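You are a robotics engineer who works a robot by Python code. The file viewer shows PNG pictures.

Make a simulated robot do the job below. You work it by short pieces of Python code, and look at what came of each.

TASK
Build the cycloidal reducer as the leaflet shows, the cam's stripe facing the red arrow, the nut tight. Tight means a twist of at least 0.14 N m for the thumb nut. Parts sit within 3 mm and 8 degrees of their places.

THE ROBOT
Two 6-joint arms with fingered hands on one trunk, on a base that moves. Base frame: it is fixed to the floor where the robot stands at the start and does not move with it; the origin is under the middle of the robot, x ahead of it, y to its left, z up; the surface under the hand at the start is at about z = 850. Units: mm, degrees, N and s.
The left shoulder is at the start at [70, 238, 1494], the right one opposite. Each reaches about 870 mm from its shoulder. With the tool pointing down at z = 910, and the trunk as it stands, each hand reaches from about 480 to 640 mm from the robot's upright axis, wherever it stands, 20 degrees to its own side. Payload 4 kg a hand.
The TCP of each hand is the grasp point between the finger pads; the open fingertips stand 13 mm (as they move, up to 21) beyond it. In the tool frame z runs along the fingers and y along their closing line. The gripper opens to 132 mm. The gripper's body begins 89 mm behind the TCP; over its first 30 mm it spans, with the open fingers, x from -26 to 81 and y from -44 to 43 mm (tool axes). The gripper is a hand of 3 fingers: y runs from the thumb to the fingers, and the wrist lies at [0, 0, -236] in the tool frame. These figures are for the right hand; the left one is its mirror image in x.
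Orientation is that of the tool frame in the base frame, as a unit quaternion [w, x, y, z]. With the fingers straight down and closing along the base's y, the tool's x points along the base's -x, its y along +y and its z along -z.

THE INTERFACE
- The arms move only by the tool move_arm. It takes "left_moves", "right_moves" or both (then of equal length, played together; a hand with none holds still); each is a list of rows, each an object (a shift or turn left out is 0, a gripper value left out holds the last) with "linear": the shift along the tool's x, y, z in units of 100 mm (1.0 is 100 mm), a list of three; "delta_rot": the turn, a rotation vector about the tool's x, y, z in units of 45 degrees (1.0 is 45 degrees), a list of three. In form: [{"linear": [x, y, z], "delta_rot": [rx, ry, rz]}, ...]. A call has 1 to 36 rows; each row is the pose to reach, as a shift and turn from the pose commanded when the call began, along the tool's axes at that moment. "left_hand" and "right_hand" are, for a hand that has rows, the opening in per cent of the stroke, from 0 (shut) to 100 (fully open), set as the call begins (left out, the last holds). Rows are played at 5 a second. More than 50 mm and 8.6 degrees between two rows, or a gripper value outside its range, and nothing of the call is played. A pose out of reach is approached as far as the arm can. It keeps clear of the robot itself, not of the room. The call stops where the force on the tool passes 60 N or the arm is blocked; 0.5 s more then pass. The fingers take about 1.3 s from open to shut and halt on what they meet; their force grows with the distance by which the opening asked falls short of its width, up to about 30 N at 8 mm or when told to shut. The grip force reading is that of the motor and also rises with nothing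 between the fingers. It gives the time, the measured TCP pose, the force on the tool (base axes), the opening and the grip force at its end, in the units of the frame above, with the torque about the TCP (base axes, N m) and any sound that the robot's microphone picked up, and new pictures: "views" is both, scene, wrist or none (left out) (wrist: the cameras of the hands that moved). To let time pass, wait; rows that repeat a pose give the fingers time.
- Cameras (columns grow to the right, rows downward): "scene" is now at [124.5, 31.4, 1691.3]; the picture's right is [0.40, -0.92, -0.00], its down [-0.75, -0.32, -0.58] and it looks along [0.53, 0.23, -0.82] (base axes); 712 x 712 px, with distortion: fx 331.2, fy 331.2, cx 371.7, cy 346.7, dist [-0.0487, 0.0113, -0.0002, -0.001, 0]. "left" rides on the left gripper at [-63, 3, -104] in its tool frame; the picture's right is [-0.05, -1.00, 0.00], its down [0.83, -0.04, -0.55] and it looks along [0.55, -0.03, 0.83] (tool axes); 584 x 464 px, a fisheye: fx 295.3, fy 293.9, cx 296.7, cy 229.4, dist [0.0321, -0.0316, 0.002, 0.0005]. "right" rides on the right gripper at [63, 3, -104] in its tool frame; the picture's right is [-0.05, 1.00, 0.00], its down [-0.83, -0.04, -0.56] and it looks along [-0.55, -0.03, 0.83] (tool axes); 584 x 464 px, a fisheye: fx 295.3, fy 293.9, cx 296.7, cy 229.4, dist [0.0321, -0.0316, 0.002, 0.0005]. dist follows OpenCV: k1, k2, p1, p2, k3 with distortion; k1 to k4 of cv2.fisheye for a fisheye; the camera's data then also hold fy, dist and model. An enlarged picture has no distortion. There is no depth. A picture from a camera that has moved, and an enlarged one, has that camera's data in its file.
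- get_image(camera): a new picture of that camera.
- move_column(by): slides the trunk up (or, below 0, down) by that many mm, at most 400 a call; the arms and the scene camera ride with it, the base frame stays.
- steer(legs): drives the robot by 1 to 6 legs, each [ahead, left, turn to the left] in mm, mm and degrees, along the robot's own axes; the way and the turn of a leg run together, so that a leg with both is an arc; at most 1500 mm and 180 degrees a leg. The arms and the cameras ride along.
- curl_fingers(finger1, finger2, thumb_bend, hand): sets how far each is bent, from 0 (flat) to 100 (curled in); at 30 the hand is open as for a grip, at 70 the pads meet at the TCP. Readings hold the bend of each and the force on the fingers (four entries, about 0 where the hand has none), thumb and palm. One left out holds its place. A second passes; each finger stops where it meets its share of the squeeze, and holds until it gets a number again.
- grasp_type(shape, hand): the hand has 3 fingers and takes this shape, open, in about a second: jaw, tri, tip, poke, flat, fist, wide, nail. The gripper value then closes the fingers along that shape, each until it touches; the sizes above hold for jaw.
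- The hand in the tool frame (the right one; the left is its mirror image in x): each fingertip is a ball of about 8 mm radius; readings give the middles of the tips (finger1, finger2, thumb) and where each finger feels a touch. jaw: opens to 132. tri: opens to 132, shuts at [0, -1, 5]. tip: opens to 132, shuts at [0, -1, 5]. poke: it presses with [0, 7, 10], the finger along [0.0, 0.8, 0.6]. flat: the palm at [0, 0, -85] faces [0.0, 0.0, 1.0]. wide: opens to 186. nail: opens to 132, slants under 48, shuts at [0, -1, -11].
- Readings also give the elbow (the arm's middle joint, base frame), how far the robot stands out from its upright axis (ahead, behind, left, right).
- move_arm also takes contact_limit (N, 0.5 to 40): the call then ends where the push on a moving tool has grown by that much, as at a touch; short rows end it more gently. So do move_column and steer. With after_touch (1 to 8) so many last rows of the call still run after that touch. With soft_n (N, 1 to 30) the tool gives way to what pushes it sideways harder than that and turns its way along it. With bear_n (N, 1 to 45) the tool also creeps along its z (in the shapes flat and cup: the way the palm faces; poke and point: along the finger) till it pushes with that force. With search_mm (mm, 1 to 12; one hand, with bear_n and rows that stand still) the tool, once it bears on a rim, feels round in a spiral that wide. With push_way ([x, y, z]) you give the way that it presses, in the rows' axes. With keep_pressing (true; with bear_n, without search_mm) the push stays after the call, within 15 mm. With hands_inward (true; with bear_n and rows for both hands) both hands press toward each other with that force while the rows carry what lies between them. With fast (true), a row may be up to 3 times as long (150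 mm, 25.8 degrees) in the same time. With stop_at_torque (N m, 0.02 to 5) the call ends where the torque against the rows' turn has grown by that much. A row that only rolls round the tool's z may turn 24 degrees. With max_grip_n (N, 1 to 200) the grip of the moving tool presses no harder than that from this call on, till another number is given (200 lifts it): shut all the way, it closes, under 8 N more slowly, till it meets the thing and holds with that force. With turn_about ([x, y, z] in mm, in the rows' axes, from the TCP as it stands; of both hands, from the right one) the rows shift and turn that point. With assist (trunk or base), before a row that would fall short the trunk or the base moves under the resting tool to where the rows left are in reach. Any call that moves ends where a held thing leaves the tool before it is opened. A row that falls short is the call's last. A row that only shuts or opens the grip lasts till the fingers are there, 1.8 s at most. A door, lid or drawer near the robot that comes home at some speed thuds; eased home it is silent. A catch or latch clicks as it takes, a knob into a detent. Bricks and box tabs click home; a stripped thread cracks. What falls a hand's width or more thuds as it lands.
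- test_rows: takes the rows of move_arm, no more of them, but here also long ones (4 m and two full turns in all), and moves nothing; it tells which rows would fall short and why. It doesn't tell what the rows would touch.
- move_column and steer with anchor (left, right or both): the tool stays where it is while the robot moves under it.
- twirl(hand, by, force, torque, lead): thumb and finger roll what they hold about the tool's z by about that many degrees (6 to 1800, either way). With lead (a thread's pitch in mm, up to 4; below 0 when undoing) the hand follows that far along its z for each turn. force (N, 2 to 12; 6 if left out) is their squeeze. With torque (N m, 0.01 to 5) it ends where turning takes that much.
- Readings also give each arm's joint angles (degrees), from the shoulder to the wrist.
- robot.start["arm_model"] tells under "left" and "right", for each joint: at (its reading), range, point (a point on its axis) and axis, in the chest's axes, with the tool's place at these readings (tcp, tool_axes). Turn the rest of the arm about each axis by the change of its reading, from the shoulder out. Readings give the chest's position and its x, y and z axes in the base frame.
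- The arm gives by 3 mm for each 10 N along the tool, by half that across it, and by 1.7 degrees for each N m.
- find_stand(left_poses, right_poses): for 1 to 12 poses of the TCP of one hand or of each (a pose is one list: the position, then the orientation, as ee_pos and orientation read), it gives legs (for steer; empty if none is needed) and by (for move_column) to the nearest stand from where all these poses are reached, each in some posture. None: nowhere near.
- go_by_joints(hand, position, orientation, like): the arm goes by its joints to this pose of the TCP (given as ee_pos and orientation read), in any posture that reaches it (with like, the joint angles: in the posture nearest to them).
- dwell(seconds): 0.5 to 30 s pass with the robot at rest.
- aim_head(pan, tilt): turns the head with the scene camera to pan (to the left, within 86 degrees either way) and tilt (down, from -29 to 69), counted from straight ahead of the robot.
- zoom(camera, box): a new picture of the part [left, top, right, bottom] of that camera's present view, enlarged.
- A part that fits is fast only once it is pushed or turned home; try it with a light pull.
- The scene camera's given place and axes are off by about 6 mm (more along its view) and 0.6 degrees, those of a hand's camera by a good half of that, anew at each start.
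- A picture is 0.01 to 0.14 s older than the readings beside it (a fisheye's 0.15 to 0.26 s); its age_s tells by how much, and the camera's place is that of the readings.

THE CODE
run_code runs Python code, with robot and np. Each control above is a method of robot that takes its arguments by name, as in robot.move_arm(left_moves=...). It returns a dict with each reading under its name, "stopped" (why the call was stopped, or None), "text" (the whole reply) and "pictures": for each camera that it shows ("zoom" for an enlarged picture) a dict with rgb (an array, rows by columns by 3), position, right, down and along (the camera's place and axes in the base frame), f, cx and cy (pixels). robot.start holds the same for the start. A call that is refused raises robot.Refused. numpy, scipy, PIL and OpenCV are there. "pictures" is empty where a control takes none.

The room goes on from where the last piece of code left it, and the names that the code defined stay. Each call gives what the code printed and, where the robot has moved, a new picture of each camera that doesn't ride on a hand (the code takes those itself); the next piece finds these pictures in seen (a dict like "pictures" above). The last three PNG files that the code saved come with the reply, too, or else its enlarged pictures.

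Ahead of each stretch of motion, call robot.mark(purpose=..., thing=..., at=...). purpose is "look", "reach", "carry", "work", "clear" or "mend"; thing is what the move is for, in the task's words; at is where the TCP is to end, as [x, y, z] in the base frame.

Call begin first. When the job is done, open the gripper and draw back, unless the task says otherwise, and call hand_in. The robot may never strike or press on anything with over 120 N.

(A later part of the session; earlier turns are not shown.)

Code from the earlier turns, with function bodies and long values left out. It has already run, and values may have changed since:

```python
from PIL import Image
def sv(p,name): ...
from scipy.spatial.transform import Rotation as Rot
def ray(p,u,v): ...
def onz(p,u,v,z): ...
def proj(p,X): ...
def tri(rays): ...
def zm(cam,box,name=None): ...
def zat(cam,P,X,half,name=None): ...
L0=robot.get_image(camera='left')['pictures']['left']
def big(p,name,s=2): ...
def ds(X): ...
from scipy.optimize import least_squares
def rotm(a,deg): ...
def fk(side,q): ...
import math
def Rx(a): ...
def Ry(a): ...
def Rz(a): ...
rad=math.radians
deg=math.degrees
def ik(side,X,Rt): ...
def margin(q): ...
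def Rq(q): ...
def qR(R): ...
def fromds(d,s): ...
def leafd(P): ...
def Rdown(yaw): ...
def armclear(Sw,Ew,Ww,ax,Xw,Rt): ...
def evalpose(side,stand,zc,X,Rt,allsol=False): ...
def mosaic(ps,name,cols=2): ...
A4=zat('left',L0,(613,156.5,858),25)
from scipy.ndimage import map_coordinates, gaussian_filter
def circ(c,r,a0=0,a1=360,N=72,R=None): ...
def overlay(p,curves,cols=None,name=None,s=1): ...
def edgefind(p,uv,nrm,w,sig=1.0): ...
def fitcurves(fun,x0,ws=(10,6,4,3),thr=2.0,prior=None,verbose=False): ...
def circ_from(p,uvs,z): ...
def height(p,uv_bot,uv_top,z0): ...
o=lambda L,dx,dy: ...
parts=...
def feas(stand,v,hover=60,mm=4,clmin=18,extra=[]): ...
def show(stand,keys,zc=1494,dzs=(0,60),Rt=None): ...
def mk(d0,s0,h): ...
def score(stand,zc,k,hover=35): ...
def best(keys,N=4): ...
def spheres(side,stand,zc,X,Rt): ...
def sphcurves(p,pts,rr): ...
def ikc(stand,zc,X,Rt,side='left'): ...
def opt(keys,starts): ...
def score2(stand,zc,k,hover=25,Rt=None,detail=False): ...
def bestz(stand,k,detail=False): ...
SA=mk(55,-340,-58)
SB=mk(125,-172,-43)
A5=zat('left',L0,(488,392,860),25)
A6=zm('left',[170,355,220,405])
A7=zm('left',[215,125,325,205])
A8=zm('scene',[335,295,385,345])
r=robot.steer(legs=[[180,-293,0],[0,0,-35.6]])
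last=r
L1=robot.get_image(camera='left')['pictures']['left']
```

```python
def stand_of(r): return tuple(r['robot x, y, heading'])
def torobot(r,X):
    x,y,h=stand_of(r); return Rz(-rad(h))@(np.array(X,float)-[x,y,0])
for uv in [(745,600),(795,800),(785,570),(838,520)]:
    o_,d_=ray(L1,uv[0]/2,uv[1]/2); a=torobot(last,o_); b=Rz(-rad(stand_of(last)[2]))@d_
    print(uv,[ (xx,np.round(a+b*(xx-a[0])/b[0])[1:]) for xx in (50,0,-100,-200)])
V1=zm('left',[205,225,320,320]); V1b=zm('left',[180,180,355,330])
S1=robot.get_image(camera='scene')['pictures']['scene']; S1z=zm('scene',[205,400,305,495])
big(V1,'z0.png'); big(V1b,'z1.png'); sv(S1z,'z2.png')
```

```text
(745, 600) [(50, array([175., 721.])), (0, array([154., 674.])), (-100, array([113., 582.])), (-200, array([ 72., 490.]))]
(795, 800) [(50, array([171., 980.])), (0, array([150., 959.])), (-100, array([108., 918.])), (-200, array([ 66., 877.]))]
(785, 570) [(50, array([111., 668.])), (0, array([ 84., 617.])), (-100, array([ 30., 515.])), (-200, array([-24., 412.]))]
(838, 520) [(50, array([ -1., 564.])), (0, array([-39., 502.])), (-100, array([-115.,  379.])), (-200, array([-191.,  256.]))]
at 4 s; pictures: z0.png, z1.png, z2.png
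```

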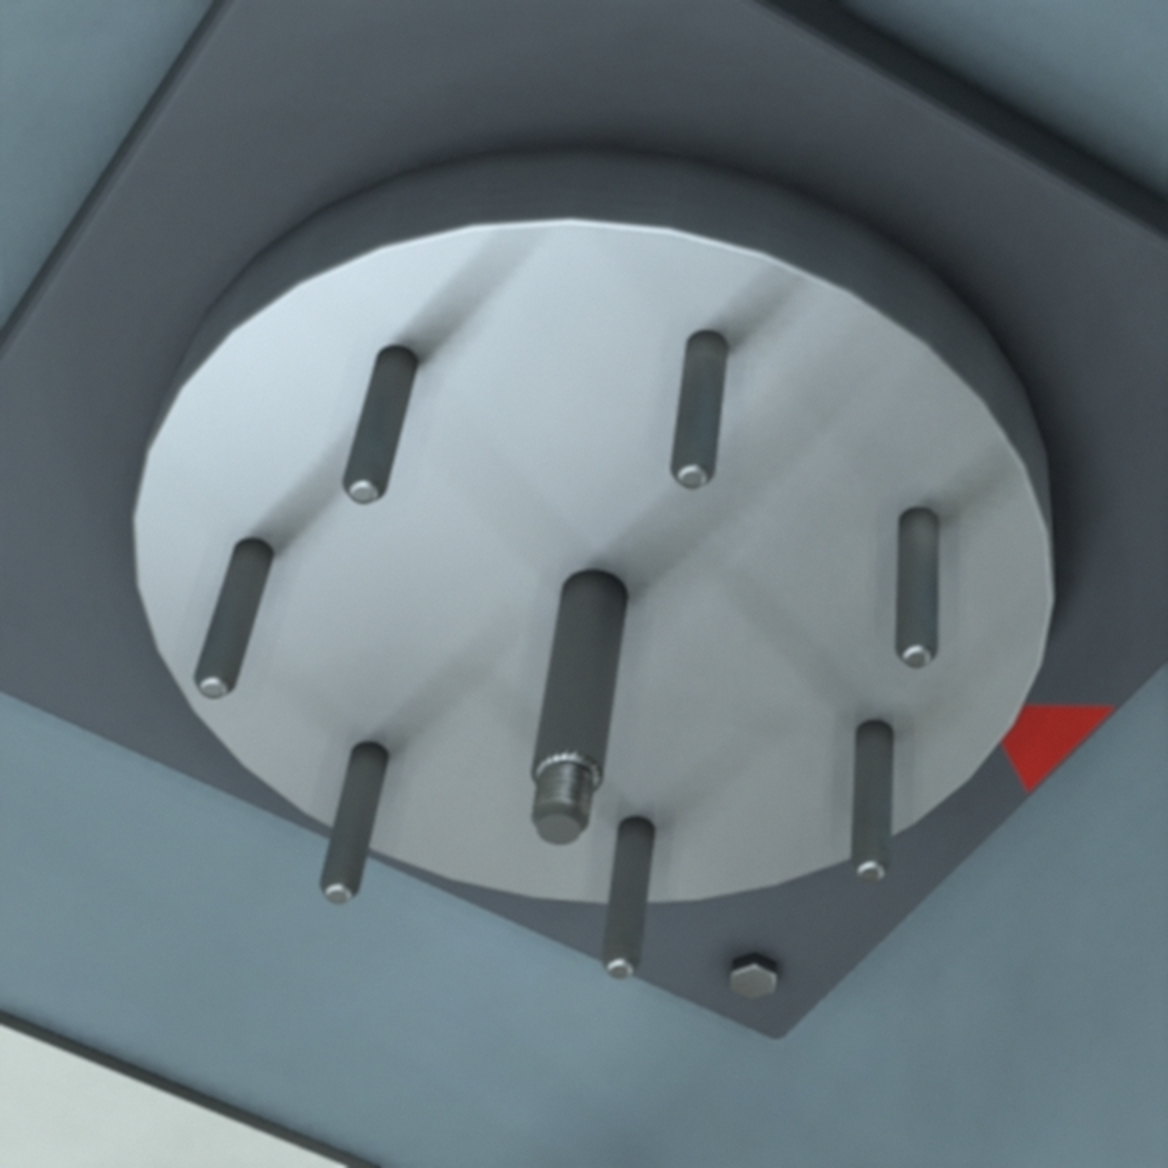

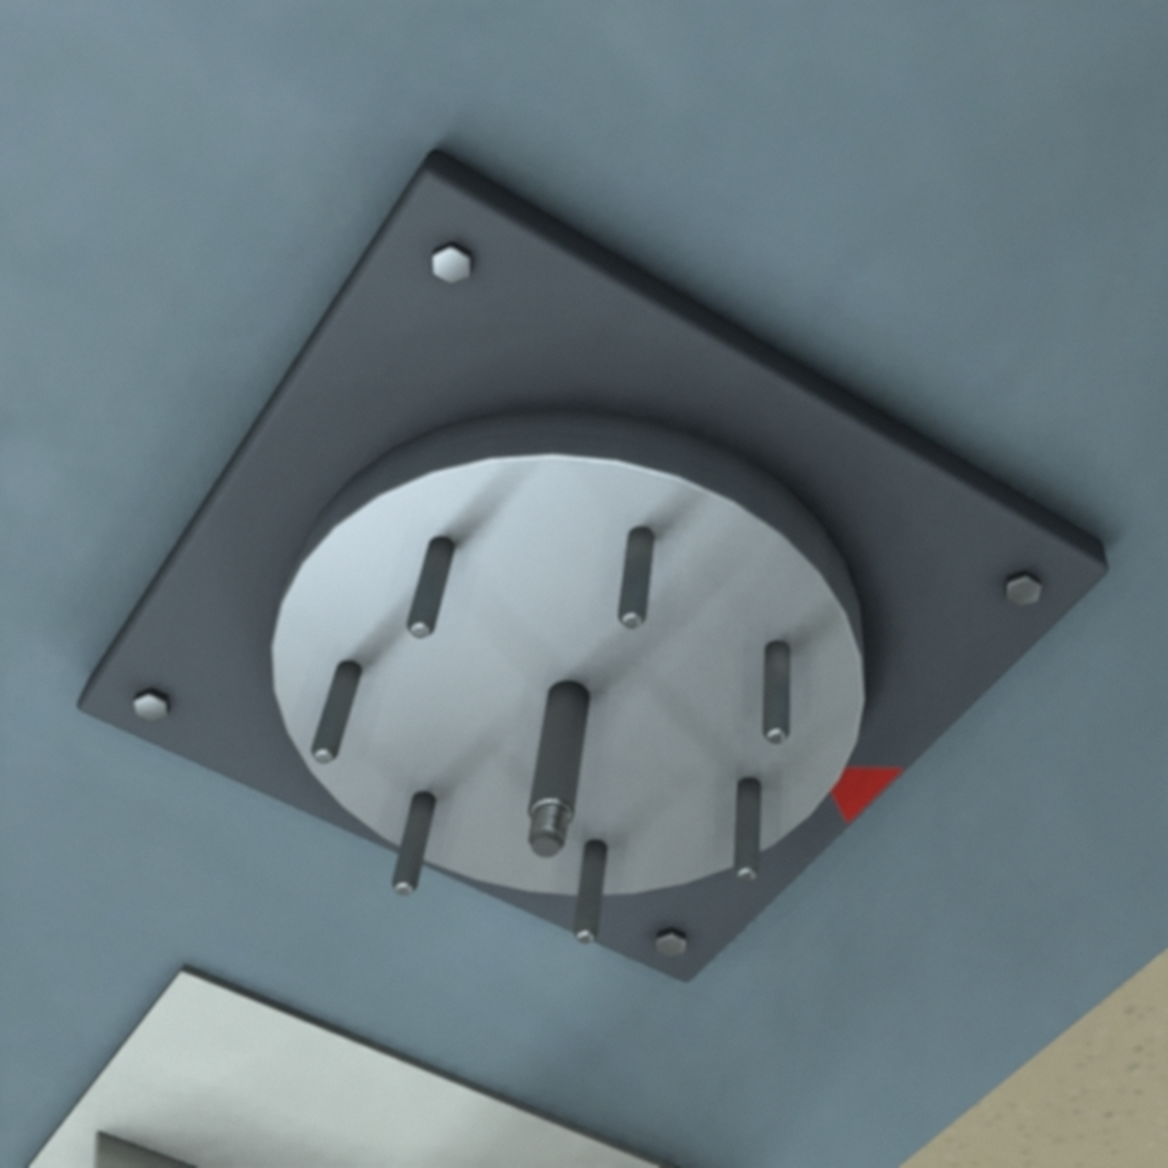

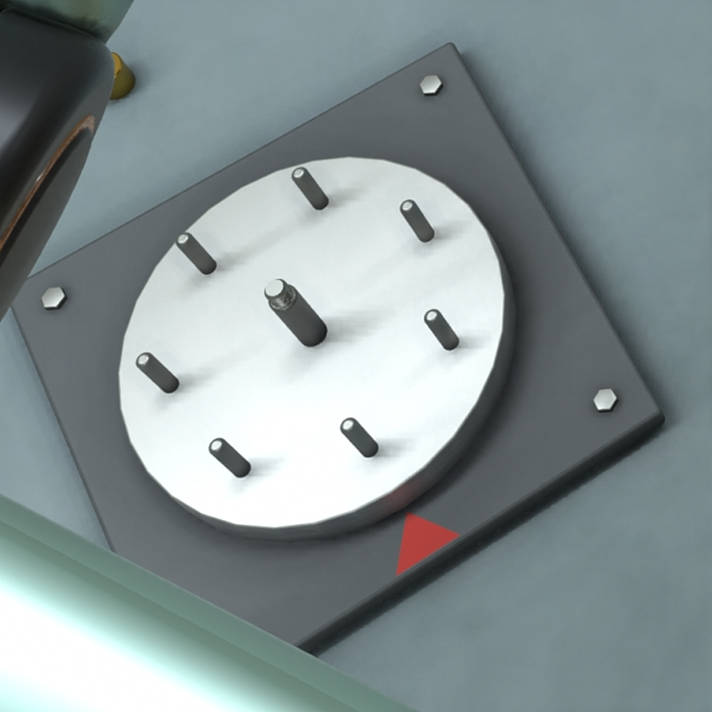

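```python
from scipy.spatial.transform import Slerp
def pose(r=None):
    r=last if r is None else r
    return np.array(r['left_ee_pos'],float),Rq(r['left_orientation'])
def yawof(R): return deg(math.atan2(-R[1,0],-R[0,0]))
def path(wps,blend=30):
    P=[np.array(w,float) for w in wps]; out=[P[0]]
    for i in range(1,len(P)-1):
        a,b,c=P[i-1],P[i],P[i+1]; l1=np.linalg.norm(b-a); l2=np.linalg.norm(c-b)
        r1=min(blend,l1*(0.5 if i>1 else 0.6)); r2=min(blend,l2*(0.5 if i<len(P)-2 else 0.6))
        p0=b+(a-b)/l1*r1; p2=b+(c-b)/l2*r2
        for s in np.linspace(0,1,12): out.append((1-s)**2*p0+2*s*(1-s)*b+s*s*p2)
    out.append(P[-1]); out=np.array(out); L=np.r_[0,np.cumsum(np.linalg.norm(np.diff(out,axis=0),axis=1))]
    return out,L
def plan(wps,R1=None,vmax=42,acc=12,blend=40,rot=(0.0,1.0),N=None,uniform=False):
    X0,R0_=pose(); R1=R0_ if R1 is None else R1
    pts,L=path([X0]+list(wps),blend); D=L[-1]
    ang=deg(np.linalg.norm(Rot.from_matrix(R0_.T@R1).as_rotvec()))
    sl=Slerp([0,1],Rot.from_matrix([R0_,R1]))
    n_=N or 1
    while True:
        k=np.arange(n_)
        if uniform: v=np.ones(n_)
        else: v=np.minimum(np.minimum(k+0.7,n_-1-k+0.5)*acc,vmax)
        if N or v.sum()>=D or (uniform and D/n_<=vmax):
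            s=np.cumsum(v)/v.sum(); u=np.clip((s-rot[0])/(rot[1]-rot[0]),0,1)
            if np.max(np.diff(np.r_[0,u]))*ang<8.0 and (not uniform or N or D/n_<=vmax): break
            if N: raise ValueError('turn too fast')
        n_+=1
    Xs=np.stack([np.interp(s*D,L,pts[:,j]) for j in range(3)],1); Rs=sl(u).as_matrix()
    rows=[{'linear':[float(x) for x in R0_.T@(X-X0)/100],'delta_rot':[float(x) for x in np.degrees(Rot.from_matrix(R0_.T@R).as_rotvec())/45]} for X,R in zip(Xs,Rs)]
    return rows,Xs,Rs
def check(Xs,Rs,stand=None,zc=None,verbose=True):
    stand=stand or stand_of(last); zc=zc or last['chest position'][2]; cl=999; mm=999; Q=[]; wi=None
    for X,R in zip(Xs,Rs):
        r=ikc(stand,zc,X,R)
        if r is None: print('  no IK at',X); return -999,-999
        cam=X+R@np.array([-63,3,-104.]); c2=min(leafd(cam)[0]-25,leafd(X)[0]-45)
        if min(r[1],c2)<cl: cl=min(r[1],c2); wi=(r[2],np.round(X))
        mm=min(mm,margin(r[0]).min()); Q.append(r[0])
    Q=np.array(Q)
    if verbose: print('  rows',len(Xs),'clear',round(cl),wi,'joint margin',round(mm,1),'q end',np.round(Q[-1]),'min elbow',round(Q[:,3].min()),'max dq',np.abs(np.diff(Q,axis=0)).max().round(1) if len(Q)>1 else 0)
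    return cl,mm
def brief(r):
    X,R=pose(r); tl=np.degrees([R[0,2],R[1,2]])
    print('t',r['time_s'],'pos',X,'yaw %.1f'%yawof(R),'tilt',tl,'F',r['left_force'],'T',r['left_wrist_torque'],'gap',r['left_finger_gap'],'grip',r['left_gripper_force'],'ff',r['left_finger forces'],'tips',r['left_fingertips'],'zc',r['chest position'][2],'STOP' if r['stopped'] else '',r['stopped'] or '')
    known=('time_s','left_','right_','trunk','robot x','stands out','chest','head pan')
    for l in r['text'].split('\n'):
        if l.strip() and (not l.startswith(known) or 'touch' in l or 'mean' in l): print('   |',l)
def go(wps,R1=None,hand=None,vmax=42,acc=12,blend=40,rot=(0,1),N=None,uniform=False,minclear=10,hold=0,**kw):
    global last
    rows,Xs,Rs=plan(wps,R1,vmax,acc,blend,rot,N,uniform); cl,mm=check(Xs,Rs)
    assert cl>minclear and mm>1,'path not clear'
    rows=rows+[rows[-1]]*hold
    if hand is not None: kw['left_hand']=float(hand)
    last=robot.move_arm(left_moves=rows,**kw); brief(last); return last
print(last['left_orientation'],type(last['left_ee_pos']))
rows,Xs,Rs=plan([(756,-26,960),(756,-26,915)],Rdown(10),rot=(0,0.85)); check(Xs,Rs); print(np.round(Xs))
print(robot.test_rows(left_moves=rows)['text'])
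```

```text
[-0.001, 0.31, 0.951, 0.001] <class 'list'>
  rows 11 clear 86 (13, array([756., -26., 915.])) joint margin 4.2 q end [-18.  52.   0.  80.  55. -66. 127.] min elbow 80 max dq 8.2
[[ 798. -270. 1081.]
 [ 795. -252. 1072.]
 [ 790. -224. 1058.]
 [ 784. -187. 1040.]
 [ 777. -150. 1021.]
 [ 771. -113. 1003.]
 [ 765.  -76.  985.]
 [ 759.  -41.  964.]
 [ 756.  -26.  939.]
 [ 756.  -26.  921.]
 [ 756.  -26.  915.]]
every row is in reach
left fingertips at the last pose, as now bent (base frame): [[754.0, 50.0, 910.0], [730.0, 45.0, 910.0], [768.0, -99.0, 911.0]]
at 4 s; pictures: scene
```

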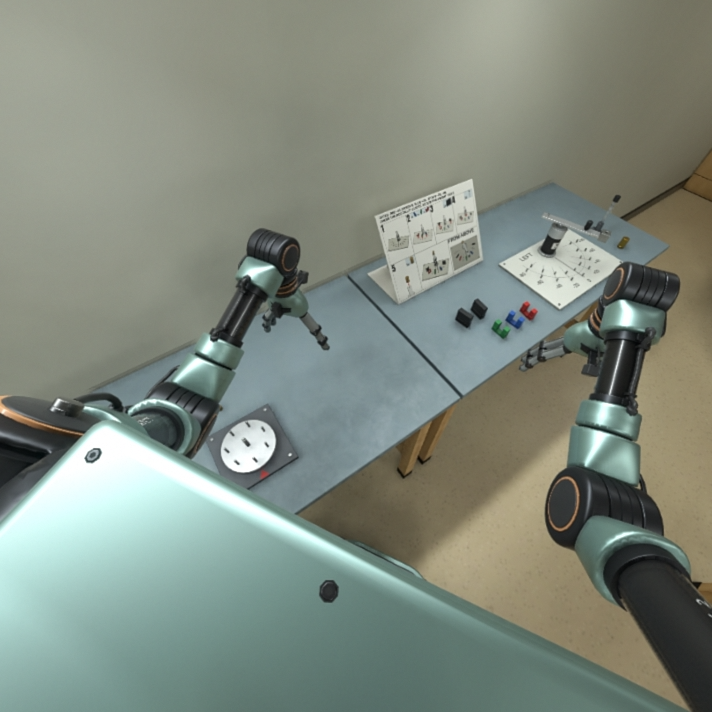

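```python
robot.mark(purpose='reach',thing='roller',at=[756,-26,915])
go([(756,-26,960),(756,-26,915)],Rdown(10),hand=24,rot=(0,0.85))
def snap(name='z0.png'):
    p=robot.get_image(camera='left')['pictures']['left']
    if name: big(p,name)
    return p
L2=snap()
```

```text
rows 11 clear 86 (13, array([756., -26., 915.])) joint margin 4.2 q end [-18.  52.   0.  80.  55. -66. 127.] min elbow 80 max dq 8.2
t 7.0 pos [755.7 -24.8 915. ] yaw 10.1 tilt [-0.24  0.09] F [-1.0, -1.1, 0.7] T [0.02, 0.02, 0.03] gap 32.9 grip 0.0 ff [0.0, 0.0, 0.0, 0.1, 0.1, 0.1] tips [[-12.7, 22.6, 5.0], [12.1, 22.7, 5.1], [-0.2, -24.8, 4.2]] zc 1493.8  
   | left joints allow a turn about the tool's z of: [300.0, -40.0]
at 7 s; pictures: scene, z0.png
```

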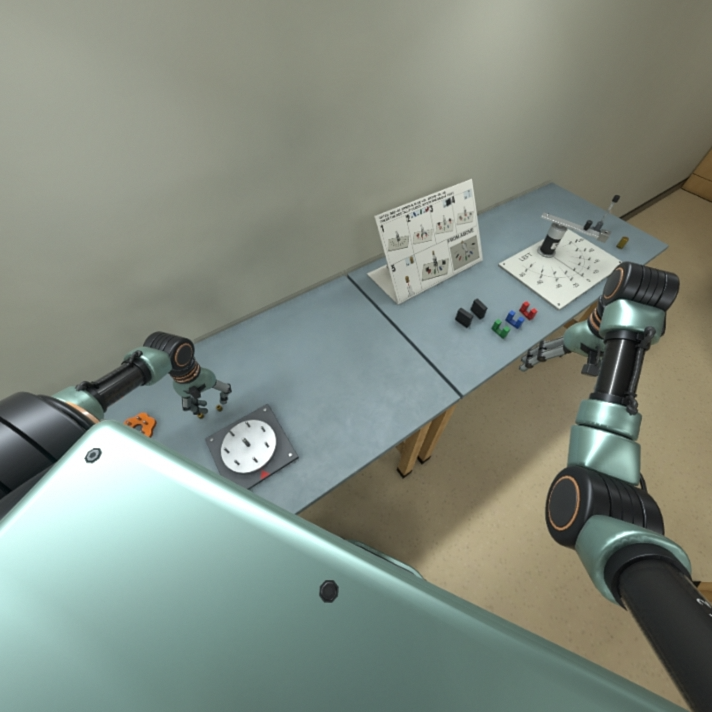

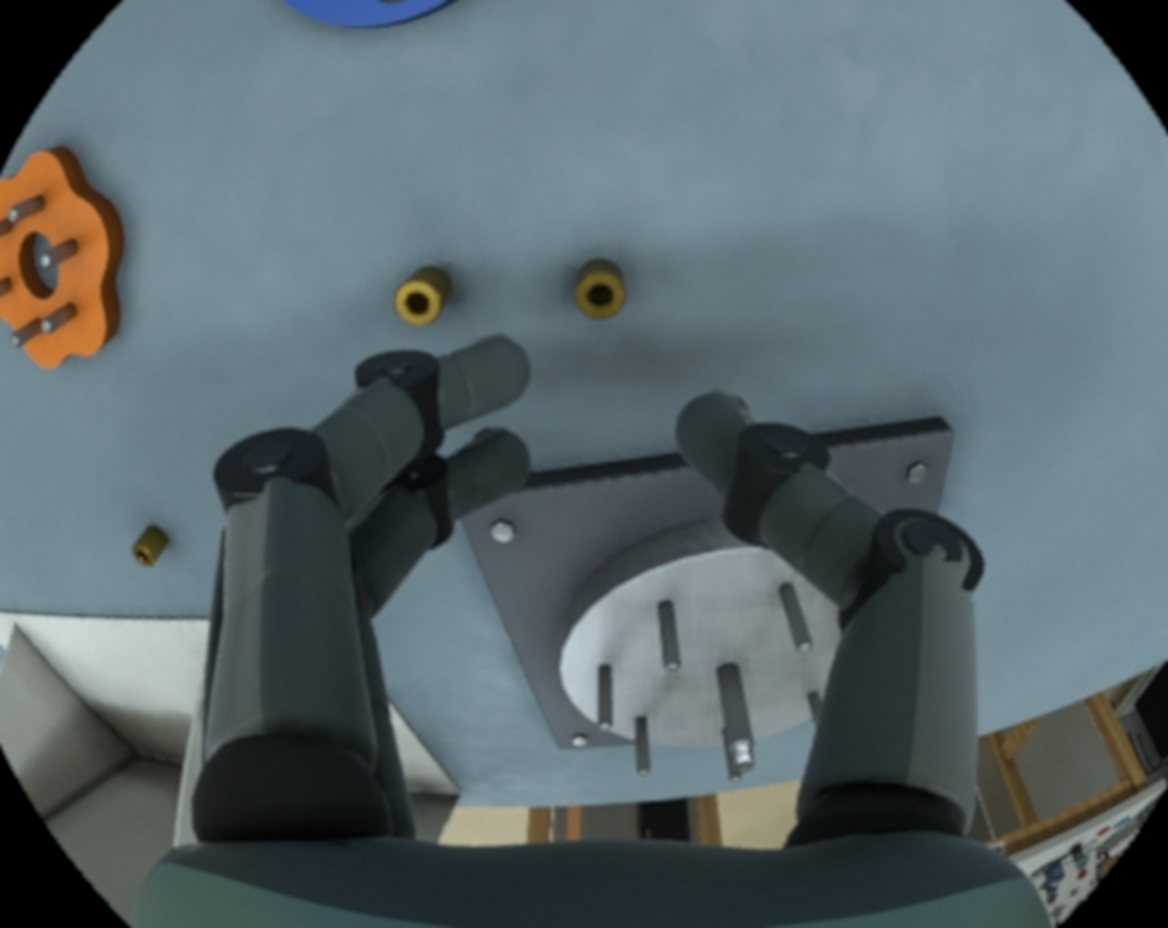

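```python
V2=zm('left',[270,265,425,420]); V2d=zm('left',[275,120,325,170]); V2c=zm('left',[187,123,237,173]); V2f=zm('left',[200,150,400,290]); V2b=zm('left',[225,190,490,390]); V2r3=zm('left',[55,252,95,292])
big(V2,'z0.png'); S2z=zm('scene',[170,360,240,430])
mosaic([V2d,V2c,V2f,V2b],'z1.png'); sv(S2z,'z2.png')
```

```text
at 7 s; pictures: z0.png, z1.png, z2.png
```

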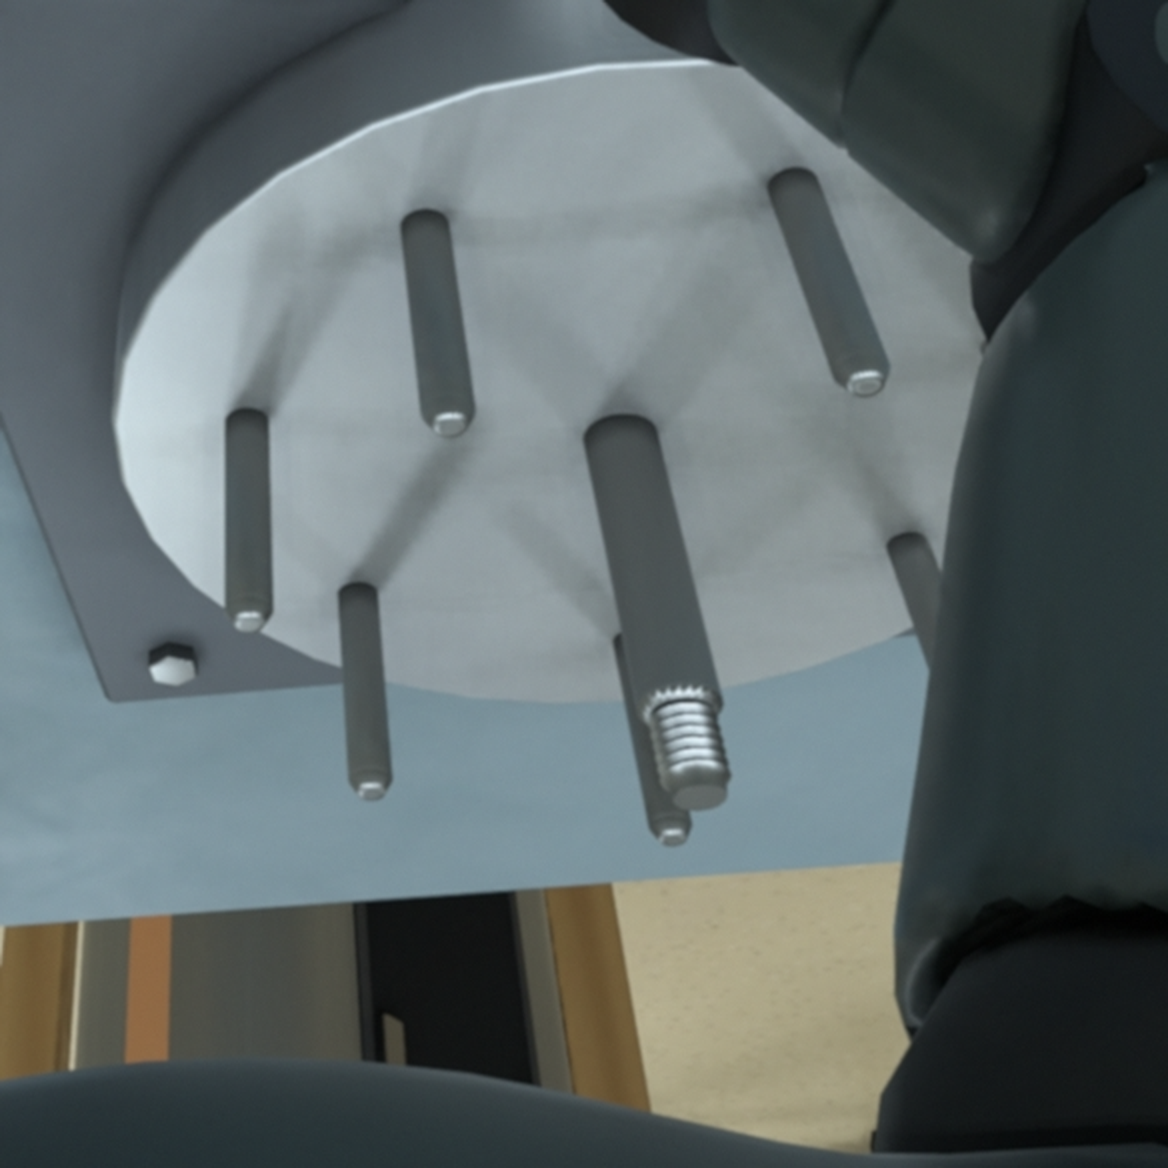

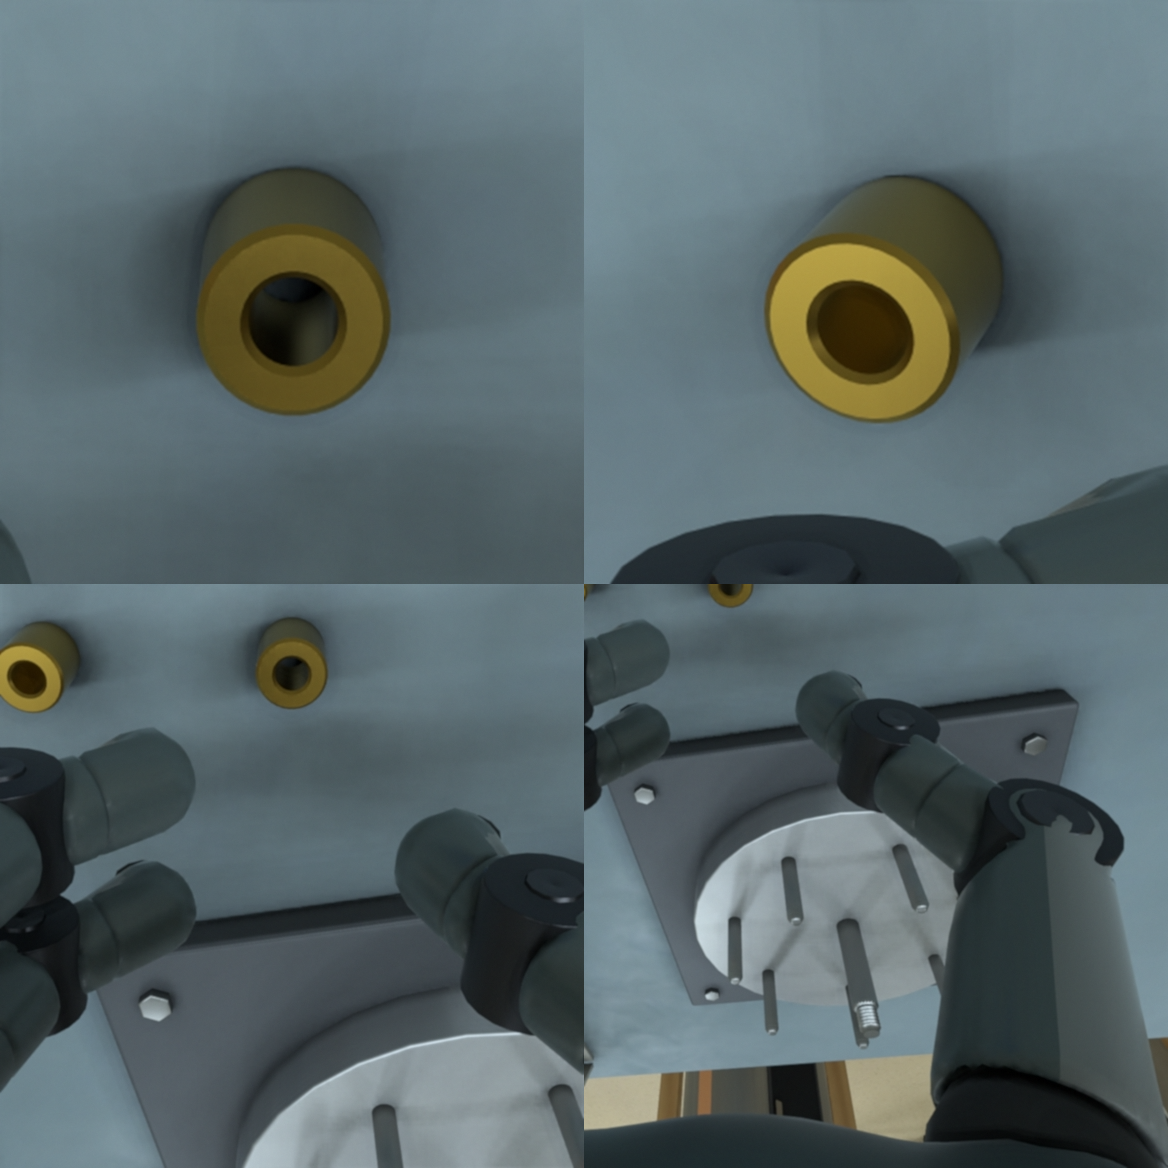

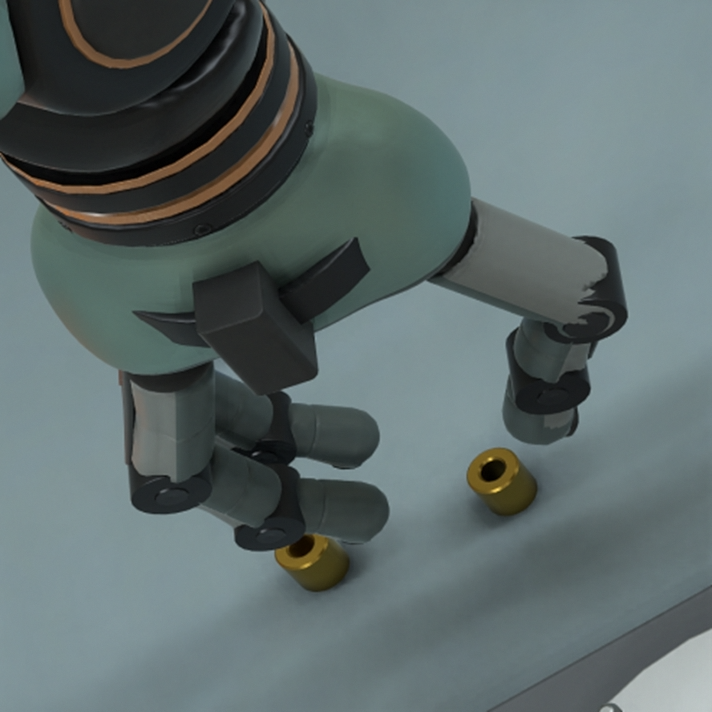

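```python
def corr(p,dl,extra=None):
    R=np.stack([p['right'],p['down'],p['along']],1).astype(float)
    d=np.array(dl,float)+(0 if extra is None else np.array(extra))
    R2=R@Rot.from_rotvec(np.radians(d[3:6])).as_matrix()
    for sig in (1.0,):
        key='_g%.1f'%sig
        if key not in p and 'rgb' in p: p[key]=np.stack([gaussian_filter(p['rgb'][...,k].astype(float),sig) for k in range(3)],-1)
    q=dict(p); q['position']=np.array(p['position'])+R@d[:3]; q['right'],q['down'],q['along']=R2.T; return q
h2=lambda u,v:((u-0.5)/2,(v-0.5)/2)
obs=[] # (view,pic,name,uv)
for nm,uv in dict(p0=(871,871),p6=(916,657),p5=(693,477),p4=(363,491),p3=(213,687),p2=(338,894),p1=(620,969),sh=(559,825),bnl=(754,978)).items(): obs.append((1,V1,nm,h2(*uv)))
for nm,uv in dict(bfr=(451,265),bnr=(1023,590),bfl=(151,706),lfr=(184,970)).items(): obs.append((1,V1b,nm,h2(*uv)))
for nm,uv in dict(p3=(450,424),p4=(865,383),p2=(248,621),p1=(372,791),p0=(672,837),sh=(700,795),bnl=(173,670)).items(): obs.append((2,V2,nm,h2(*uv)))
obs.append((2,V2b,'bfl',(644-584,796-584))); obs.append((2,V2b,'bfr',(1035-584,746-584)))
obs.append((0,A4,'r3',(851-584,914-584))); obs.append((0,L0,'lfr',h2(1072,159)))
big(V2r3,'z0.png',1)
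def basepts(b):
    cx,cy,zb,ph,Rp,hp,hs=b[:7]; D={}
    for i in range(7):
        a=rad(ph-i*360/7); D[f'p{i}']=np.array([cx+Rp*math.cos(a),cy+Rp*math.sin(a),zb+hp])
    D['sh']=np.array([cx,cy,zb+hs])
    for nm,da in dict(bnl=-45,bfl=-135,bfr=135,bnr=45).items():
        a=rad(ph+da); D[nm]=np.array([cx+b[7]*math.cos(a),cy+b[7]*math.sin(a),zb+b[8]])
    return D
def res(x):
    dl=x[:6]; b=x[6:15]; ex=x[15:33].reshape(3,6); D=basepts(b); D['lfr']=x[33:36]; D['r3']=x[36:39]
    r=[(proj(corr(p,dl,ex[v]),D[nm])-uv)/(0.5 if p['f']>400 else 0.7) for v,p,nm,uv in obs]
    r+=[dl[:3]/2.5,dl[3:]/0.3,ex[:,:3].ravel()/0.3,ex[:,3:].ravel()/0.05,[(b[5]-26)/0.01,(x[38]-x[35]-14)/1.0]]
    return np.concatenate(r)
x0=np.r_[np.zeros(6),640,-101,872,-157,49.5,26,45,105,-10,np.zeros(18),592,65,852,613,157,866]
so=least_squares(res,x0); x=so.x; sd=np.sqrt(np.diag(np.linalg.inv(so.jac.T@so.jac)))
print('dl',x[:6],sd[:6]); print('base',x[6:15],sd[6:15]); print(x[15:33].reshape(3,6)); print(x[33:],so.cost); print(np.round(res(x)[:2*len(obs)],1))
DL=x[:6].copy(); BB=x[6:15].copy()
```

```text
dl [ 1.59  4.06  2.71  0.04 -0.12 -0.27] [1.02 1.78 2.21 0.06 0.09 0.1 ]
base [ 632.16 -109.86  878.71 -157.45   50.06   26.     44.01  106.13  -17.25] [0.84 0.79 2.58 0.13 0.16 0.01 0.12 0.34 0.17]
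[[-0.01 -0.01 -0.    0.    0.   -0.  ]
 [-0.07  0.15 -0.11 -0.03  0.04 -0.15]
 [ 0.1  -0.08  0.16  0.03 -0.04  0.15]]
[587.2   62.49 849.43 609.49 156.81 863.43] 31.75288606807752
[ 0.2 -0.3  0.7 -1.3 -1.8 -1.1 -0.8  0.8 -0.1  0.6  0.6 -0.9  0.6 -1.   0.2  2.1  1.   0.7 -0.8  0.  -0.1 -0.4  0.4  1.4  0.   0.   0.6  0.1  1.1  0.5  1.3
  0.3 -1.8  0.1 -0.8  0.8 -1.1 -1.  -1.3 -0.4  2.  -1.5  0.1  0.7  0.  -0.  -0.  -0.2]
at 7 s; pictures: z0.png
```

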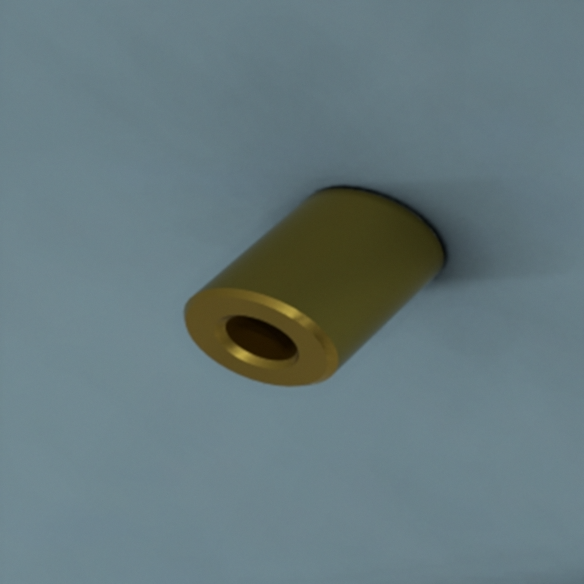

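```python
X2,R2_=pose(); tips2=np.array(last['left_fingertips'])@R2_.T+X2
V2t=zm('left',[215,155,385,265])
a=overlay(V2t,sphcurves(V2t,tips2,[8]*3),s=2); pc=corr(V2t,DL); b=overlay(pc,sphcurves(pc,tips2,[8]*3),s=2)
Image.fromarray(np.vstack([a['rgb'][250:900],b['rgb'][250:900]])).save('z0.png')
print('roller d nominal',onz(V2d,293,322,866),'cal',onz(corr(V2d,DL),293,322,866), 'c',onz(corr(V2c,DL),861-584,331,866), 'r3',onz(corr(V2r3,DL),261,338,866))
```

```text
roller d nominal [769.2  -22.88 866.  ] cal [764.79 -24.99 866.  ] c [752.38  23.77 866.  ] r3 [613.43 152.38 866.  ]
at 7 s; pictures: z0.png
```

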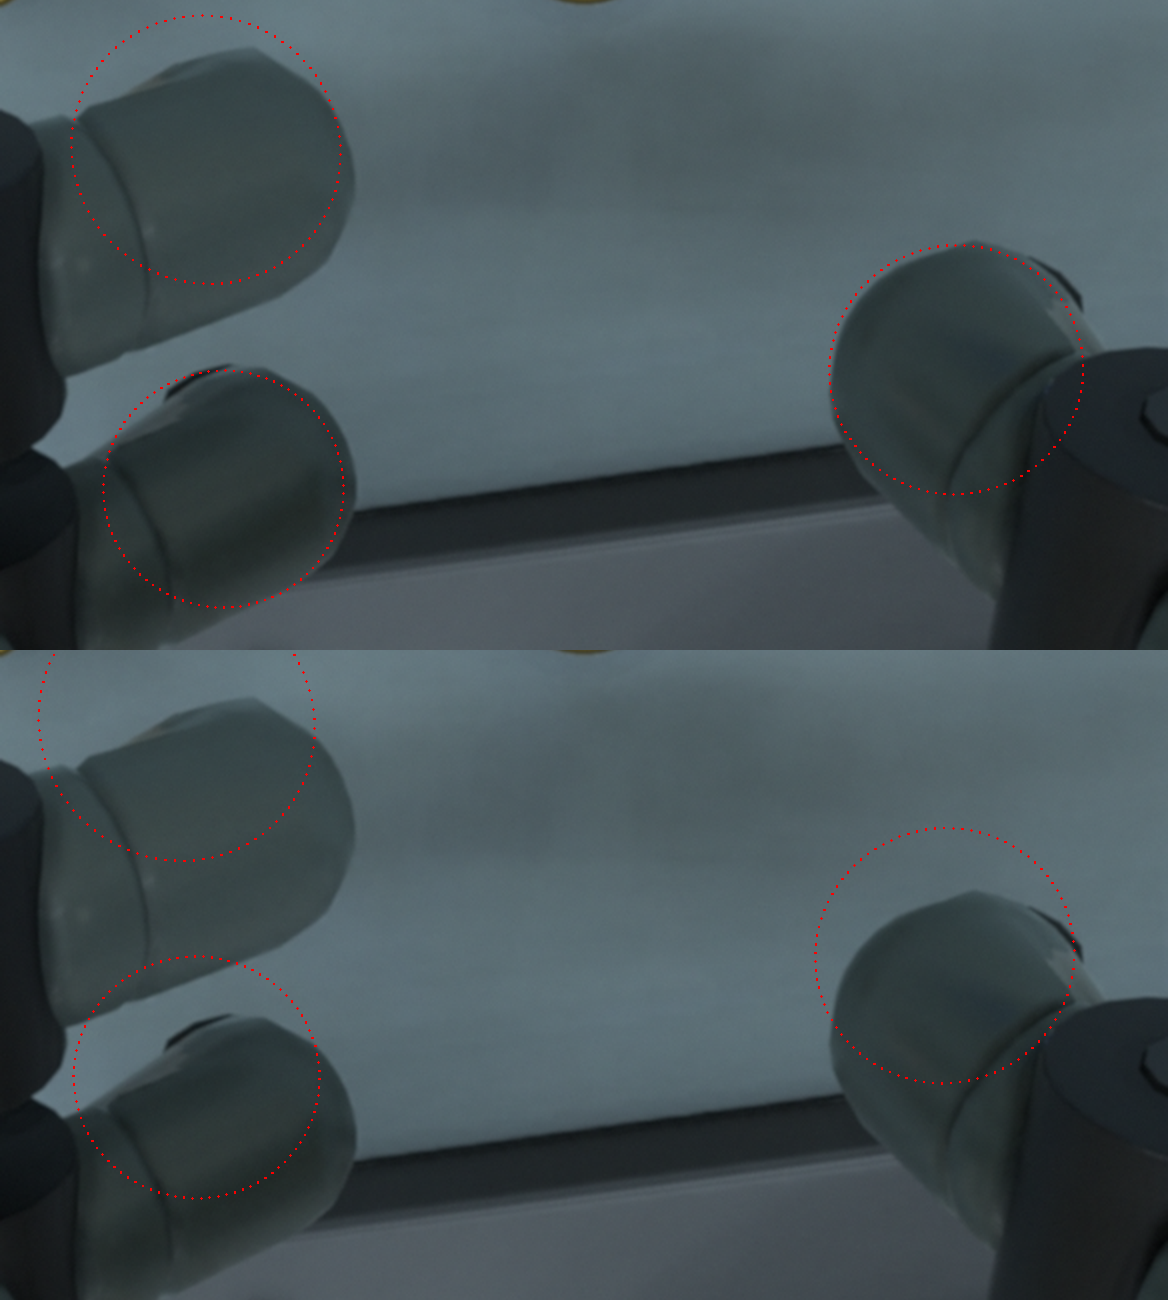

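```python
def cyl_sil(p,c,r,z0,z1,N=14,R=None):
    """two silhouette lines of a cylinder whose axis passes through c along R[:,2]; z0,z1 measured along the axis from c"""
    c=np.array(c,float); a=np.array([0,0,1.]) if R is None else R[:,2]
    v=np.array(p['position'])-c; v=v-(v@a)*a; D=np.linalg.norm(v); v/=D; w=np.cross(a,v); s=min(r/D,.99); k=math.sqrt(1-s*s)
    zz=np.linspace(z0,z1,N)[:,None]*a
    return [c+r*(s*v+k*w)+zz, c+r*(s*v-k*w)+zz]
def near_arc(p,c,r,half=75,N=16,far=False,R=None):
    v=np.array(p['position'])-c
    if R is not None: v=R.T@v
    a=deg(math.atan2(v[1],v[0]))+(180 if far else 0); return circ(c,r,a-half,a+half,N,R)
def pinpos(b,i): a=rad(b[3]-i*360/7); return np.array([b[0]+50*math.cos(a),b[1]+50*math.sin(a),b[2]])
def line(a,b,N=20): return np.linspace(np.array(a,float),np.array(b,float),N)
def pc_(b,da,h,z): a=rad(b[3]+da); return np.array([b[0]+h*2**.5*math.cos(a),b[1]+h*2**.5*math.sin(a),z])
def f2(x):
    b=x[:4]; rp,hp,rs,hs=x[4:8]; e=np.r_[0,0,0,x[8:11]]; P=corr(V2,e); out=[]
    for i in (1,2,3,4):
        c=pinpos(b,i); out+=[(P,l) for l in cyl_sil(P,c,rp,2,22)]+[(P,near_arc(P,c,rp)),(P,near_arc(P,c+[0,0,hp],1.8,50,8,True))]
    c=np.array(b[:3]); out+=[(P,l) for l in cyl_sil(P,c,rs,2,22)]+[(P,near_arc(P,c,rs)),(P,near_arc(P,c+[0,0,hs],3.2,60,10,True))]
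    return out
x0=np.r_[636.5,-107,878.7,-157.4,3,26,5,44,0,0,0]
# start from the picked points
def r0(x):
    D=basepts(np.r_[x[:4],50,26,44,106,-17.2]); return np.concatenate([proj(corr(p,np.r_[0,0,0,x[4:7]]),D[nm])-uv for v,p,nm,uv in obs if v==2]+[x[4:7]/0.3*0.5])
so=least_squares(r0,[636,-107,878,-157,0,0,0]); print(so.x,so.cost); x0[:4]=so.x[:4]; x0[8:11]=so.x[4:7]
xf,q=fitcurves(f2,x0,ws=(4,3,2),prior=lambda x:x[8:11]/0.3); print(xf,q)
overlay(f2(xf)[0][0],[i[1] for i in f2(xf)],name='z0.png',s=2)
E2=np.r_[0,0,0,xf[8:11]]; B2=xf[:4]; Pb=corr(V2b,E2)
print('plate corner top',onz(Pb,1078-584,703-584,858),'h',height(Pb,(1062-584,689-584),(1078-584,703-584),850))
Z=zm('left',[445,195,495,245]); big(Z,'z1.png',1)
```

```text
[ 636.85 -106.98  879.3  -157.29    0.01   -0.14   -0.1 ] 0.9704974310316797
[ 636.72 -106.87  877.79 -157.35    2.93   28.13    4.9    45.85   -0.03   -0.17   -0.08] (0.09, 265)
plate corner top [ 753.1  -155.46  858.  ] h 10.336765520693234
at 7 s; pictures: z0.png, z1.png
```

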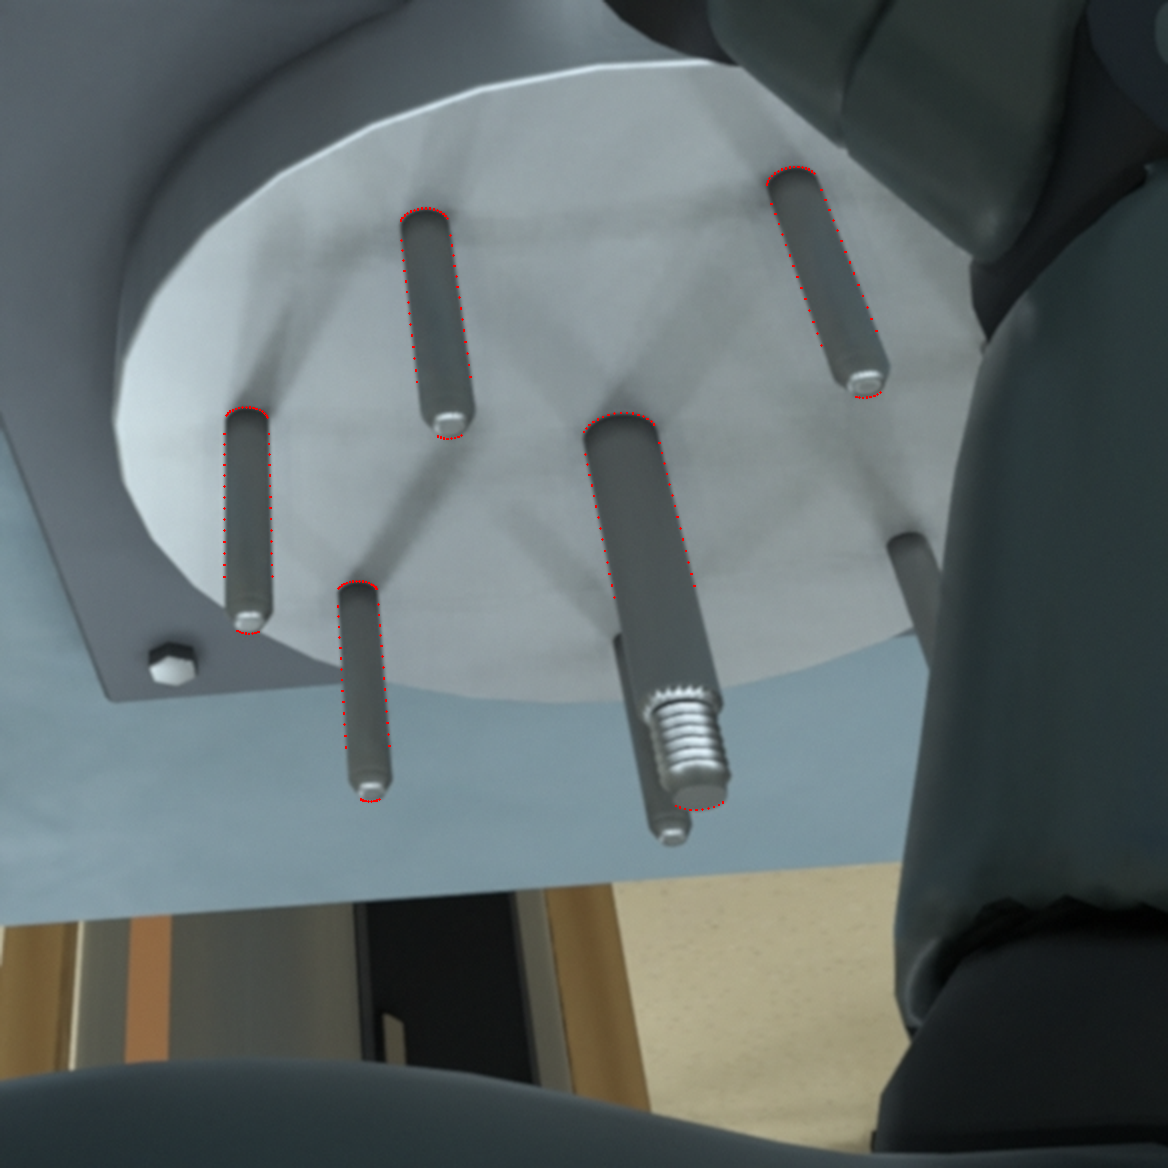

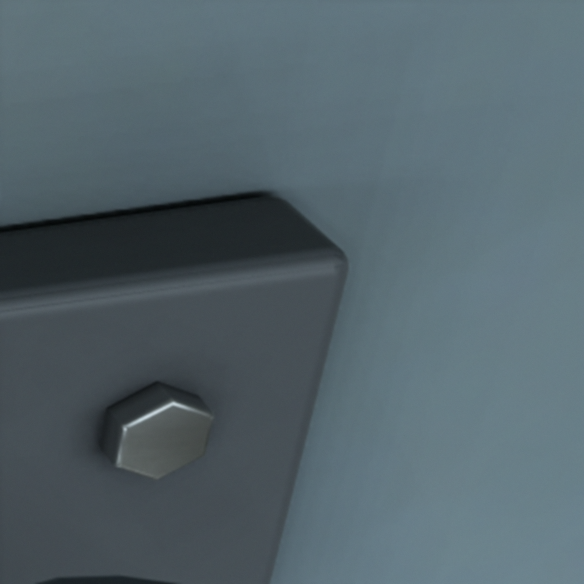

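```python
Pz=corr(Z,E2)
def ondiag(p,uv,ang):
    o_,d_=ray(p,*uv); a=rad(ang); nn=np.array([-math.sin(a),math.cos(a),0]); k=((np.array(B2[:3])-o_)@nn)/(d_@nn); X=o_+k*d_; return X,np.hypot(*(X[:2]-B2[:2]))/2**.5
print('top corner',ondiag(Pz,(347,258),B2[3]+135),'bottom corner',ondiag(Pz,(277,191),B2[3]+135),'bolt',ondiag(Pz,(165,440),B2[3]+135))
def roller_curves(P,c,ro=6.5,h=16,ri=3.25,ch=0.6):
    c=np.array(c,float)
    return [(P,l) for l in cyl_sil(P,c,ro,2,h-2,10)]+[(P,circ(c+[0,0,h],ro-ch,N=40)),(P,circ(c+[0,0,h],ri+ch,N=30)),(P,near_arc(P,c+[0,0,ch],ro,70,20))]
ZT=848.0
def f3(x):
    return roller_curves(corr(V2d,E2),[x[0],x[1],ZT],*x[6:10])+roller_curves(corr(V2c,E2),[x[2],x[3],ZT],*x[6:10])+roller_curves(corr(V2r3,E2),[x[4],x[5],ZT],*x[6:10])
x0=np.r_[onz(corr(V2d,E2),293,322,ZT+16)[:2],onz(corr(V2c,E2),861-584,331,ZT+16)[:2],onz(corr(V2r3,E2),261,338,ZT+16)[:2],6.7,16,3.25,0.6]
xr,q=fitcurves(f3,x0,ws=(6,4,3,2),thr=1.0); print(x0,xr,q)
cs=f3(xr); mosaic([overlay(cs[i*5][0],[c[1] for c in cs[i*5:i*5+5]]) for i in range(3)],'z0.png')
# finger joints in the tool frame (outer faces of the near finger at x=-21, thumb at x=-9.5)
def ontool(p,uv,xt,X,R):
    o_,d_=ray(p,*uv); o_=R.T@(o_-X); d_=R.T@d_; return o_+d_*(xt-o_[0])/d_[0]
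for nm,uv,xt in [('f dist',(398,371),-21.5),('f mid',(268,457),-22),('t dist',(789,447),-9.5),('t mid',(925,538),-10)]: print(nm,ontool(L2,h2(*uv),xt,X2,R2_))
```

```text
top corner (array([ 753.47, -154.87,  859.05]), np.float64(89.25625246821527)) bottom corner (array([ 753.68, -154.95,  847.79]), np.float64(89.41720654223647)) bolt (array([ 734.93, -147.25,  862.68]), np.float64(75.08409024172344))
[768.36 -22.56 755.96  26.88 615.67 157.58   6.7   16.     3.25   0.6 ] [768.32 -22.56 756.    26.85 615.59 157.68   6.92  16.48   3.25   0.56] (0.2, 327)
f dist [-21.5   33.97 -17.56]
f mid [-22.    44.42 -44.91]
t dist [ -9.5  -33.99 -16.69]
t mid [-10.   -49.97 -42.2 ]
at 7 s; pictures: z0.png
```

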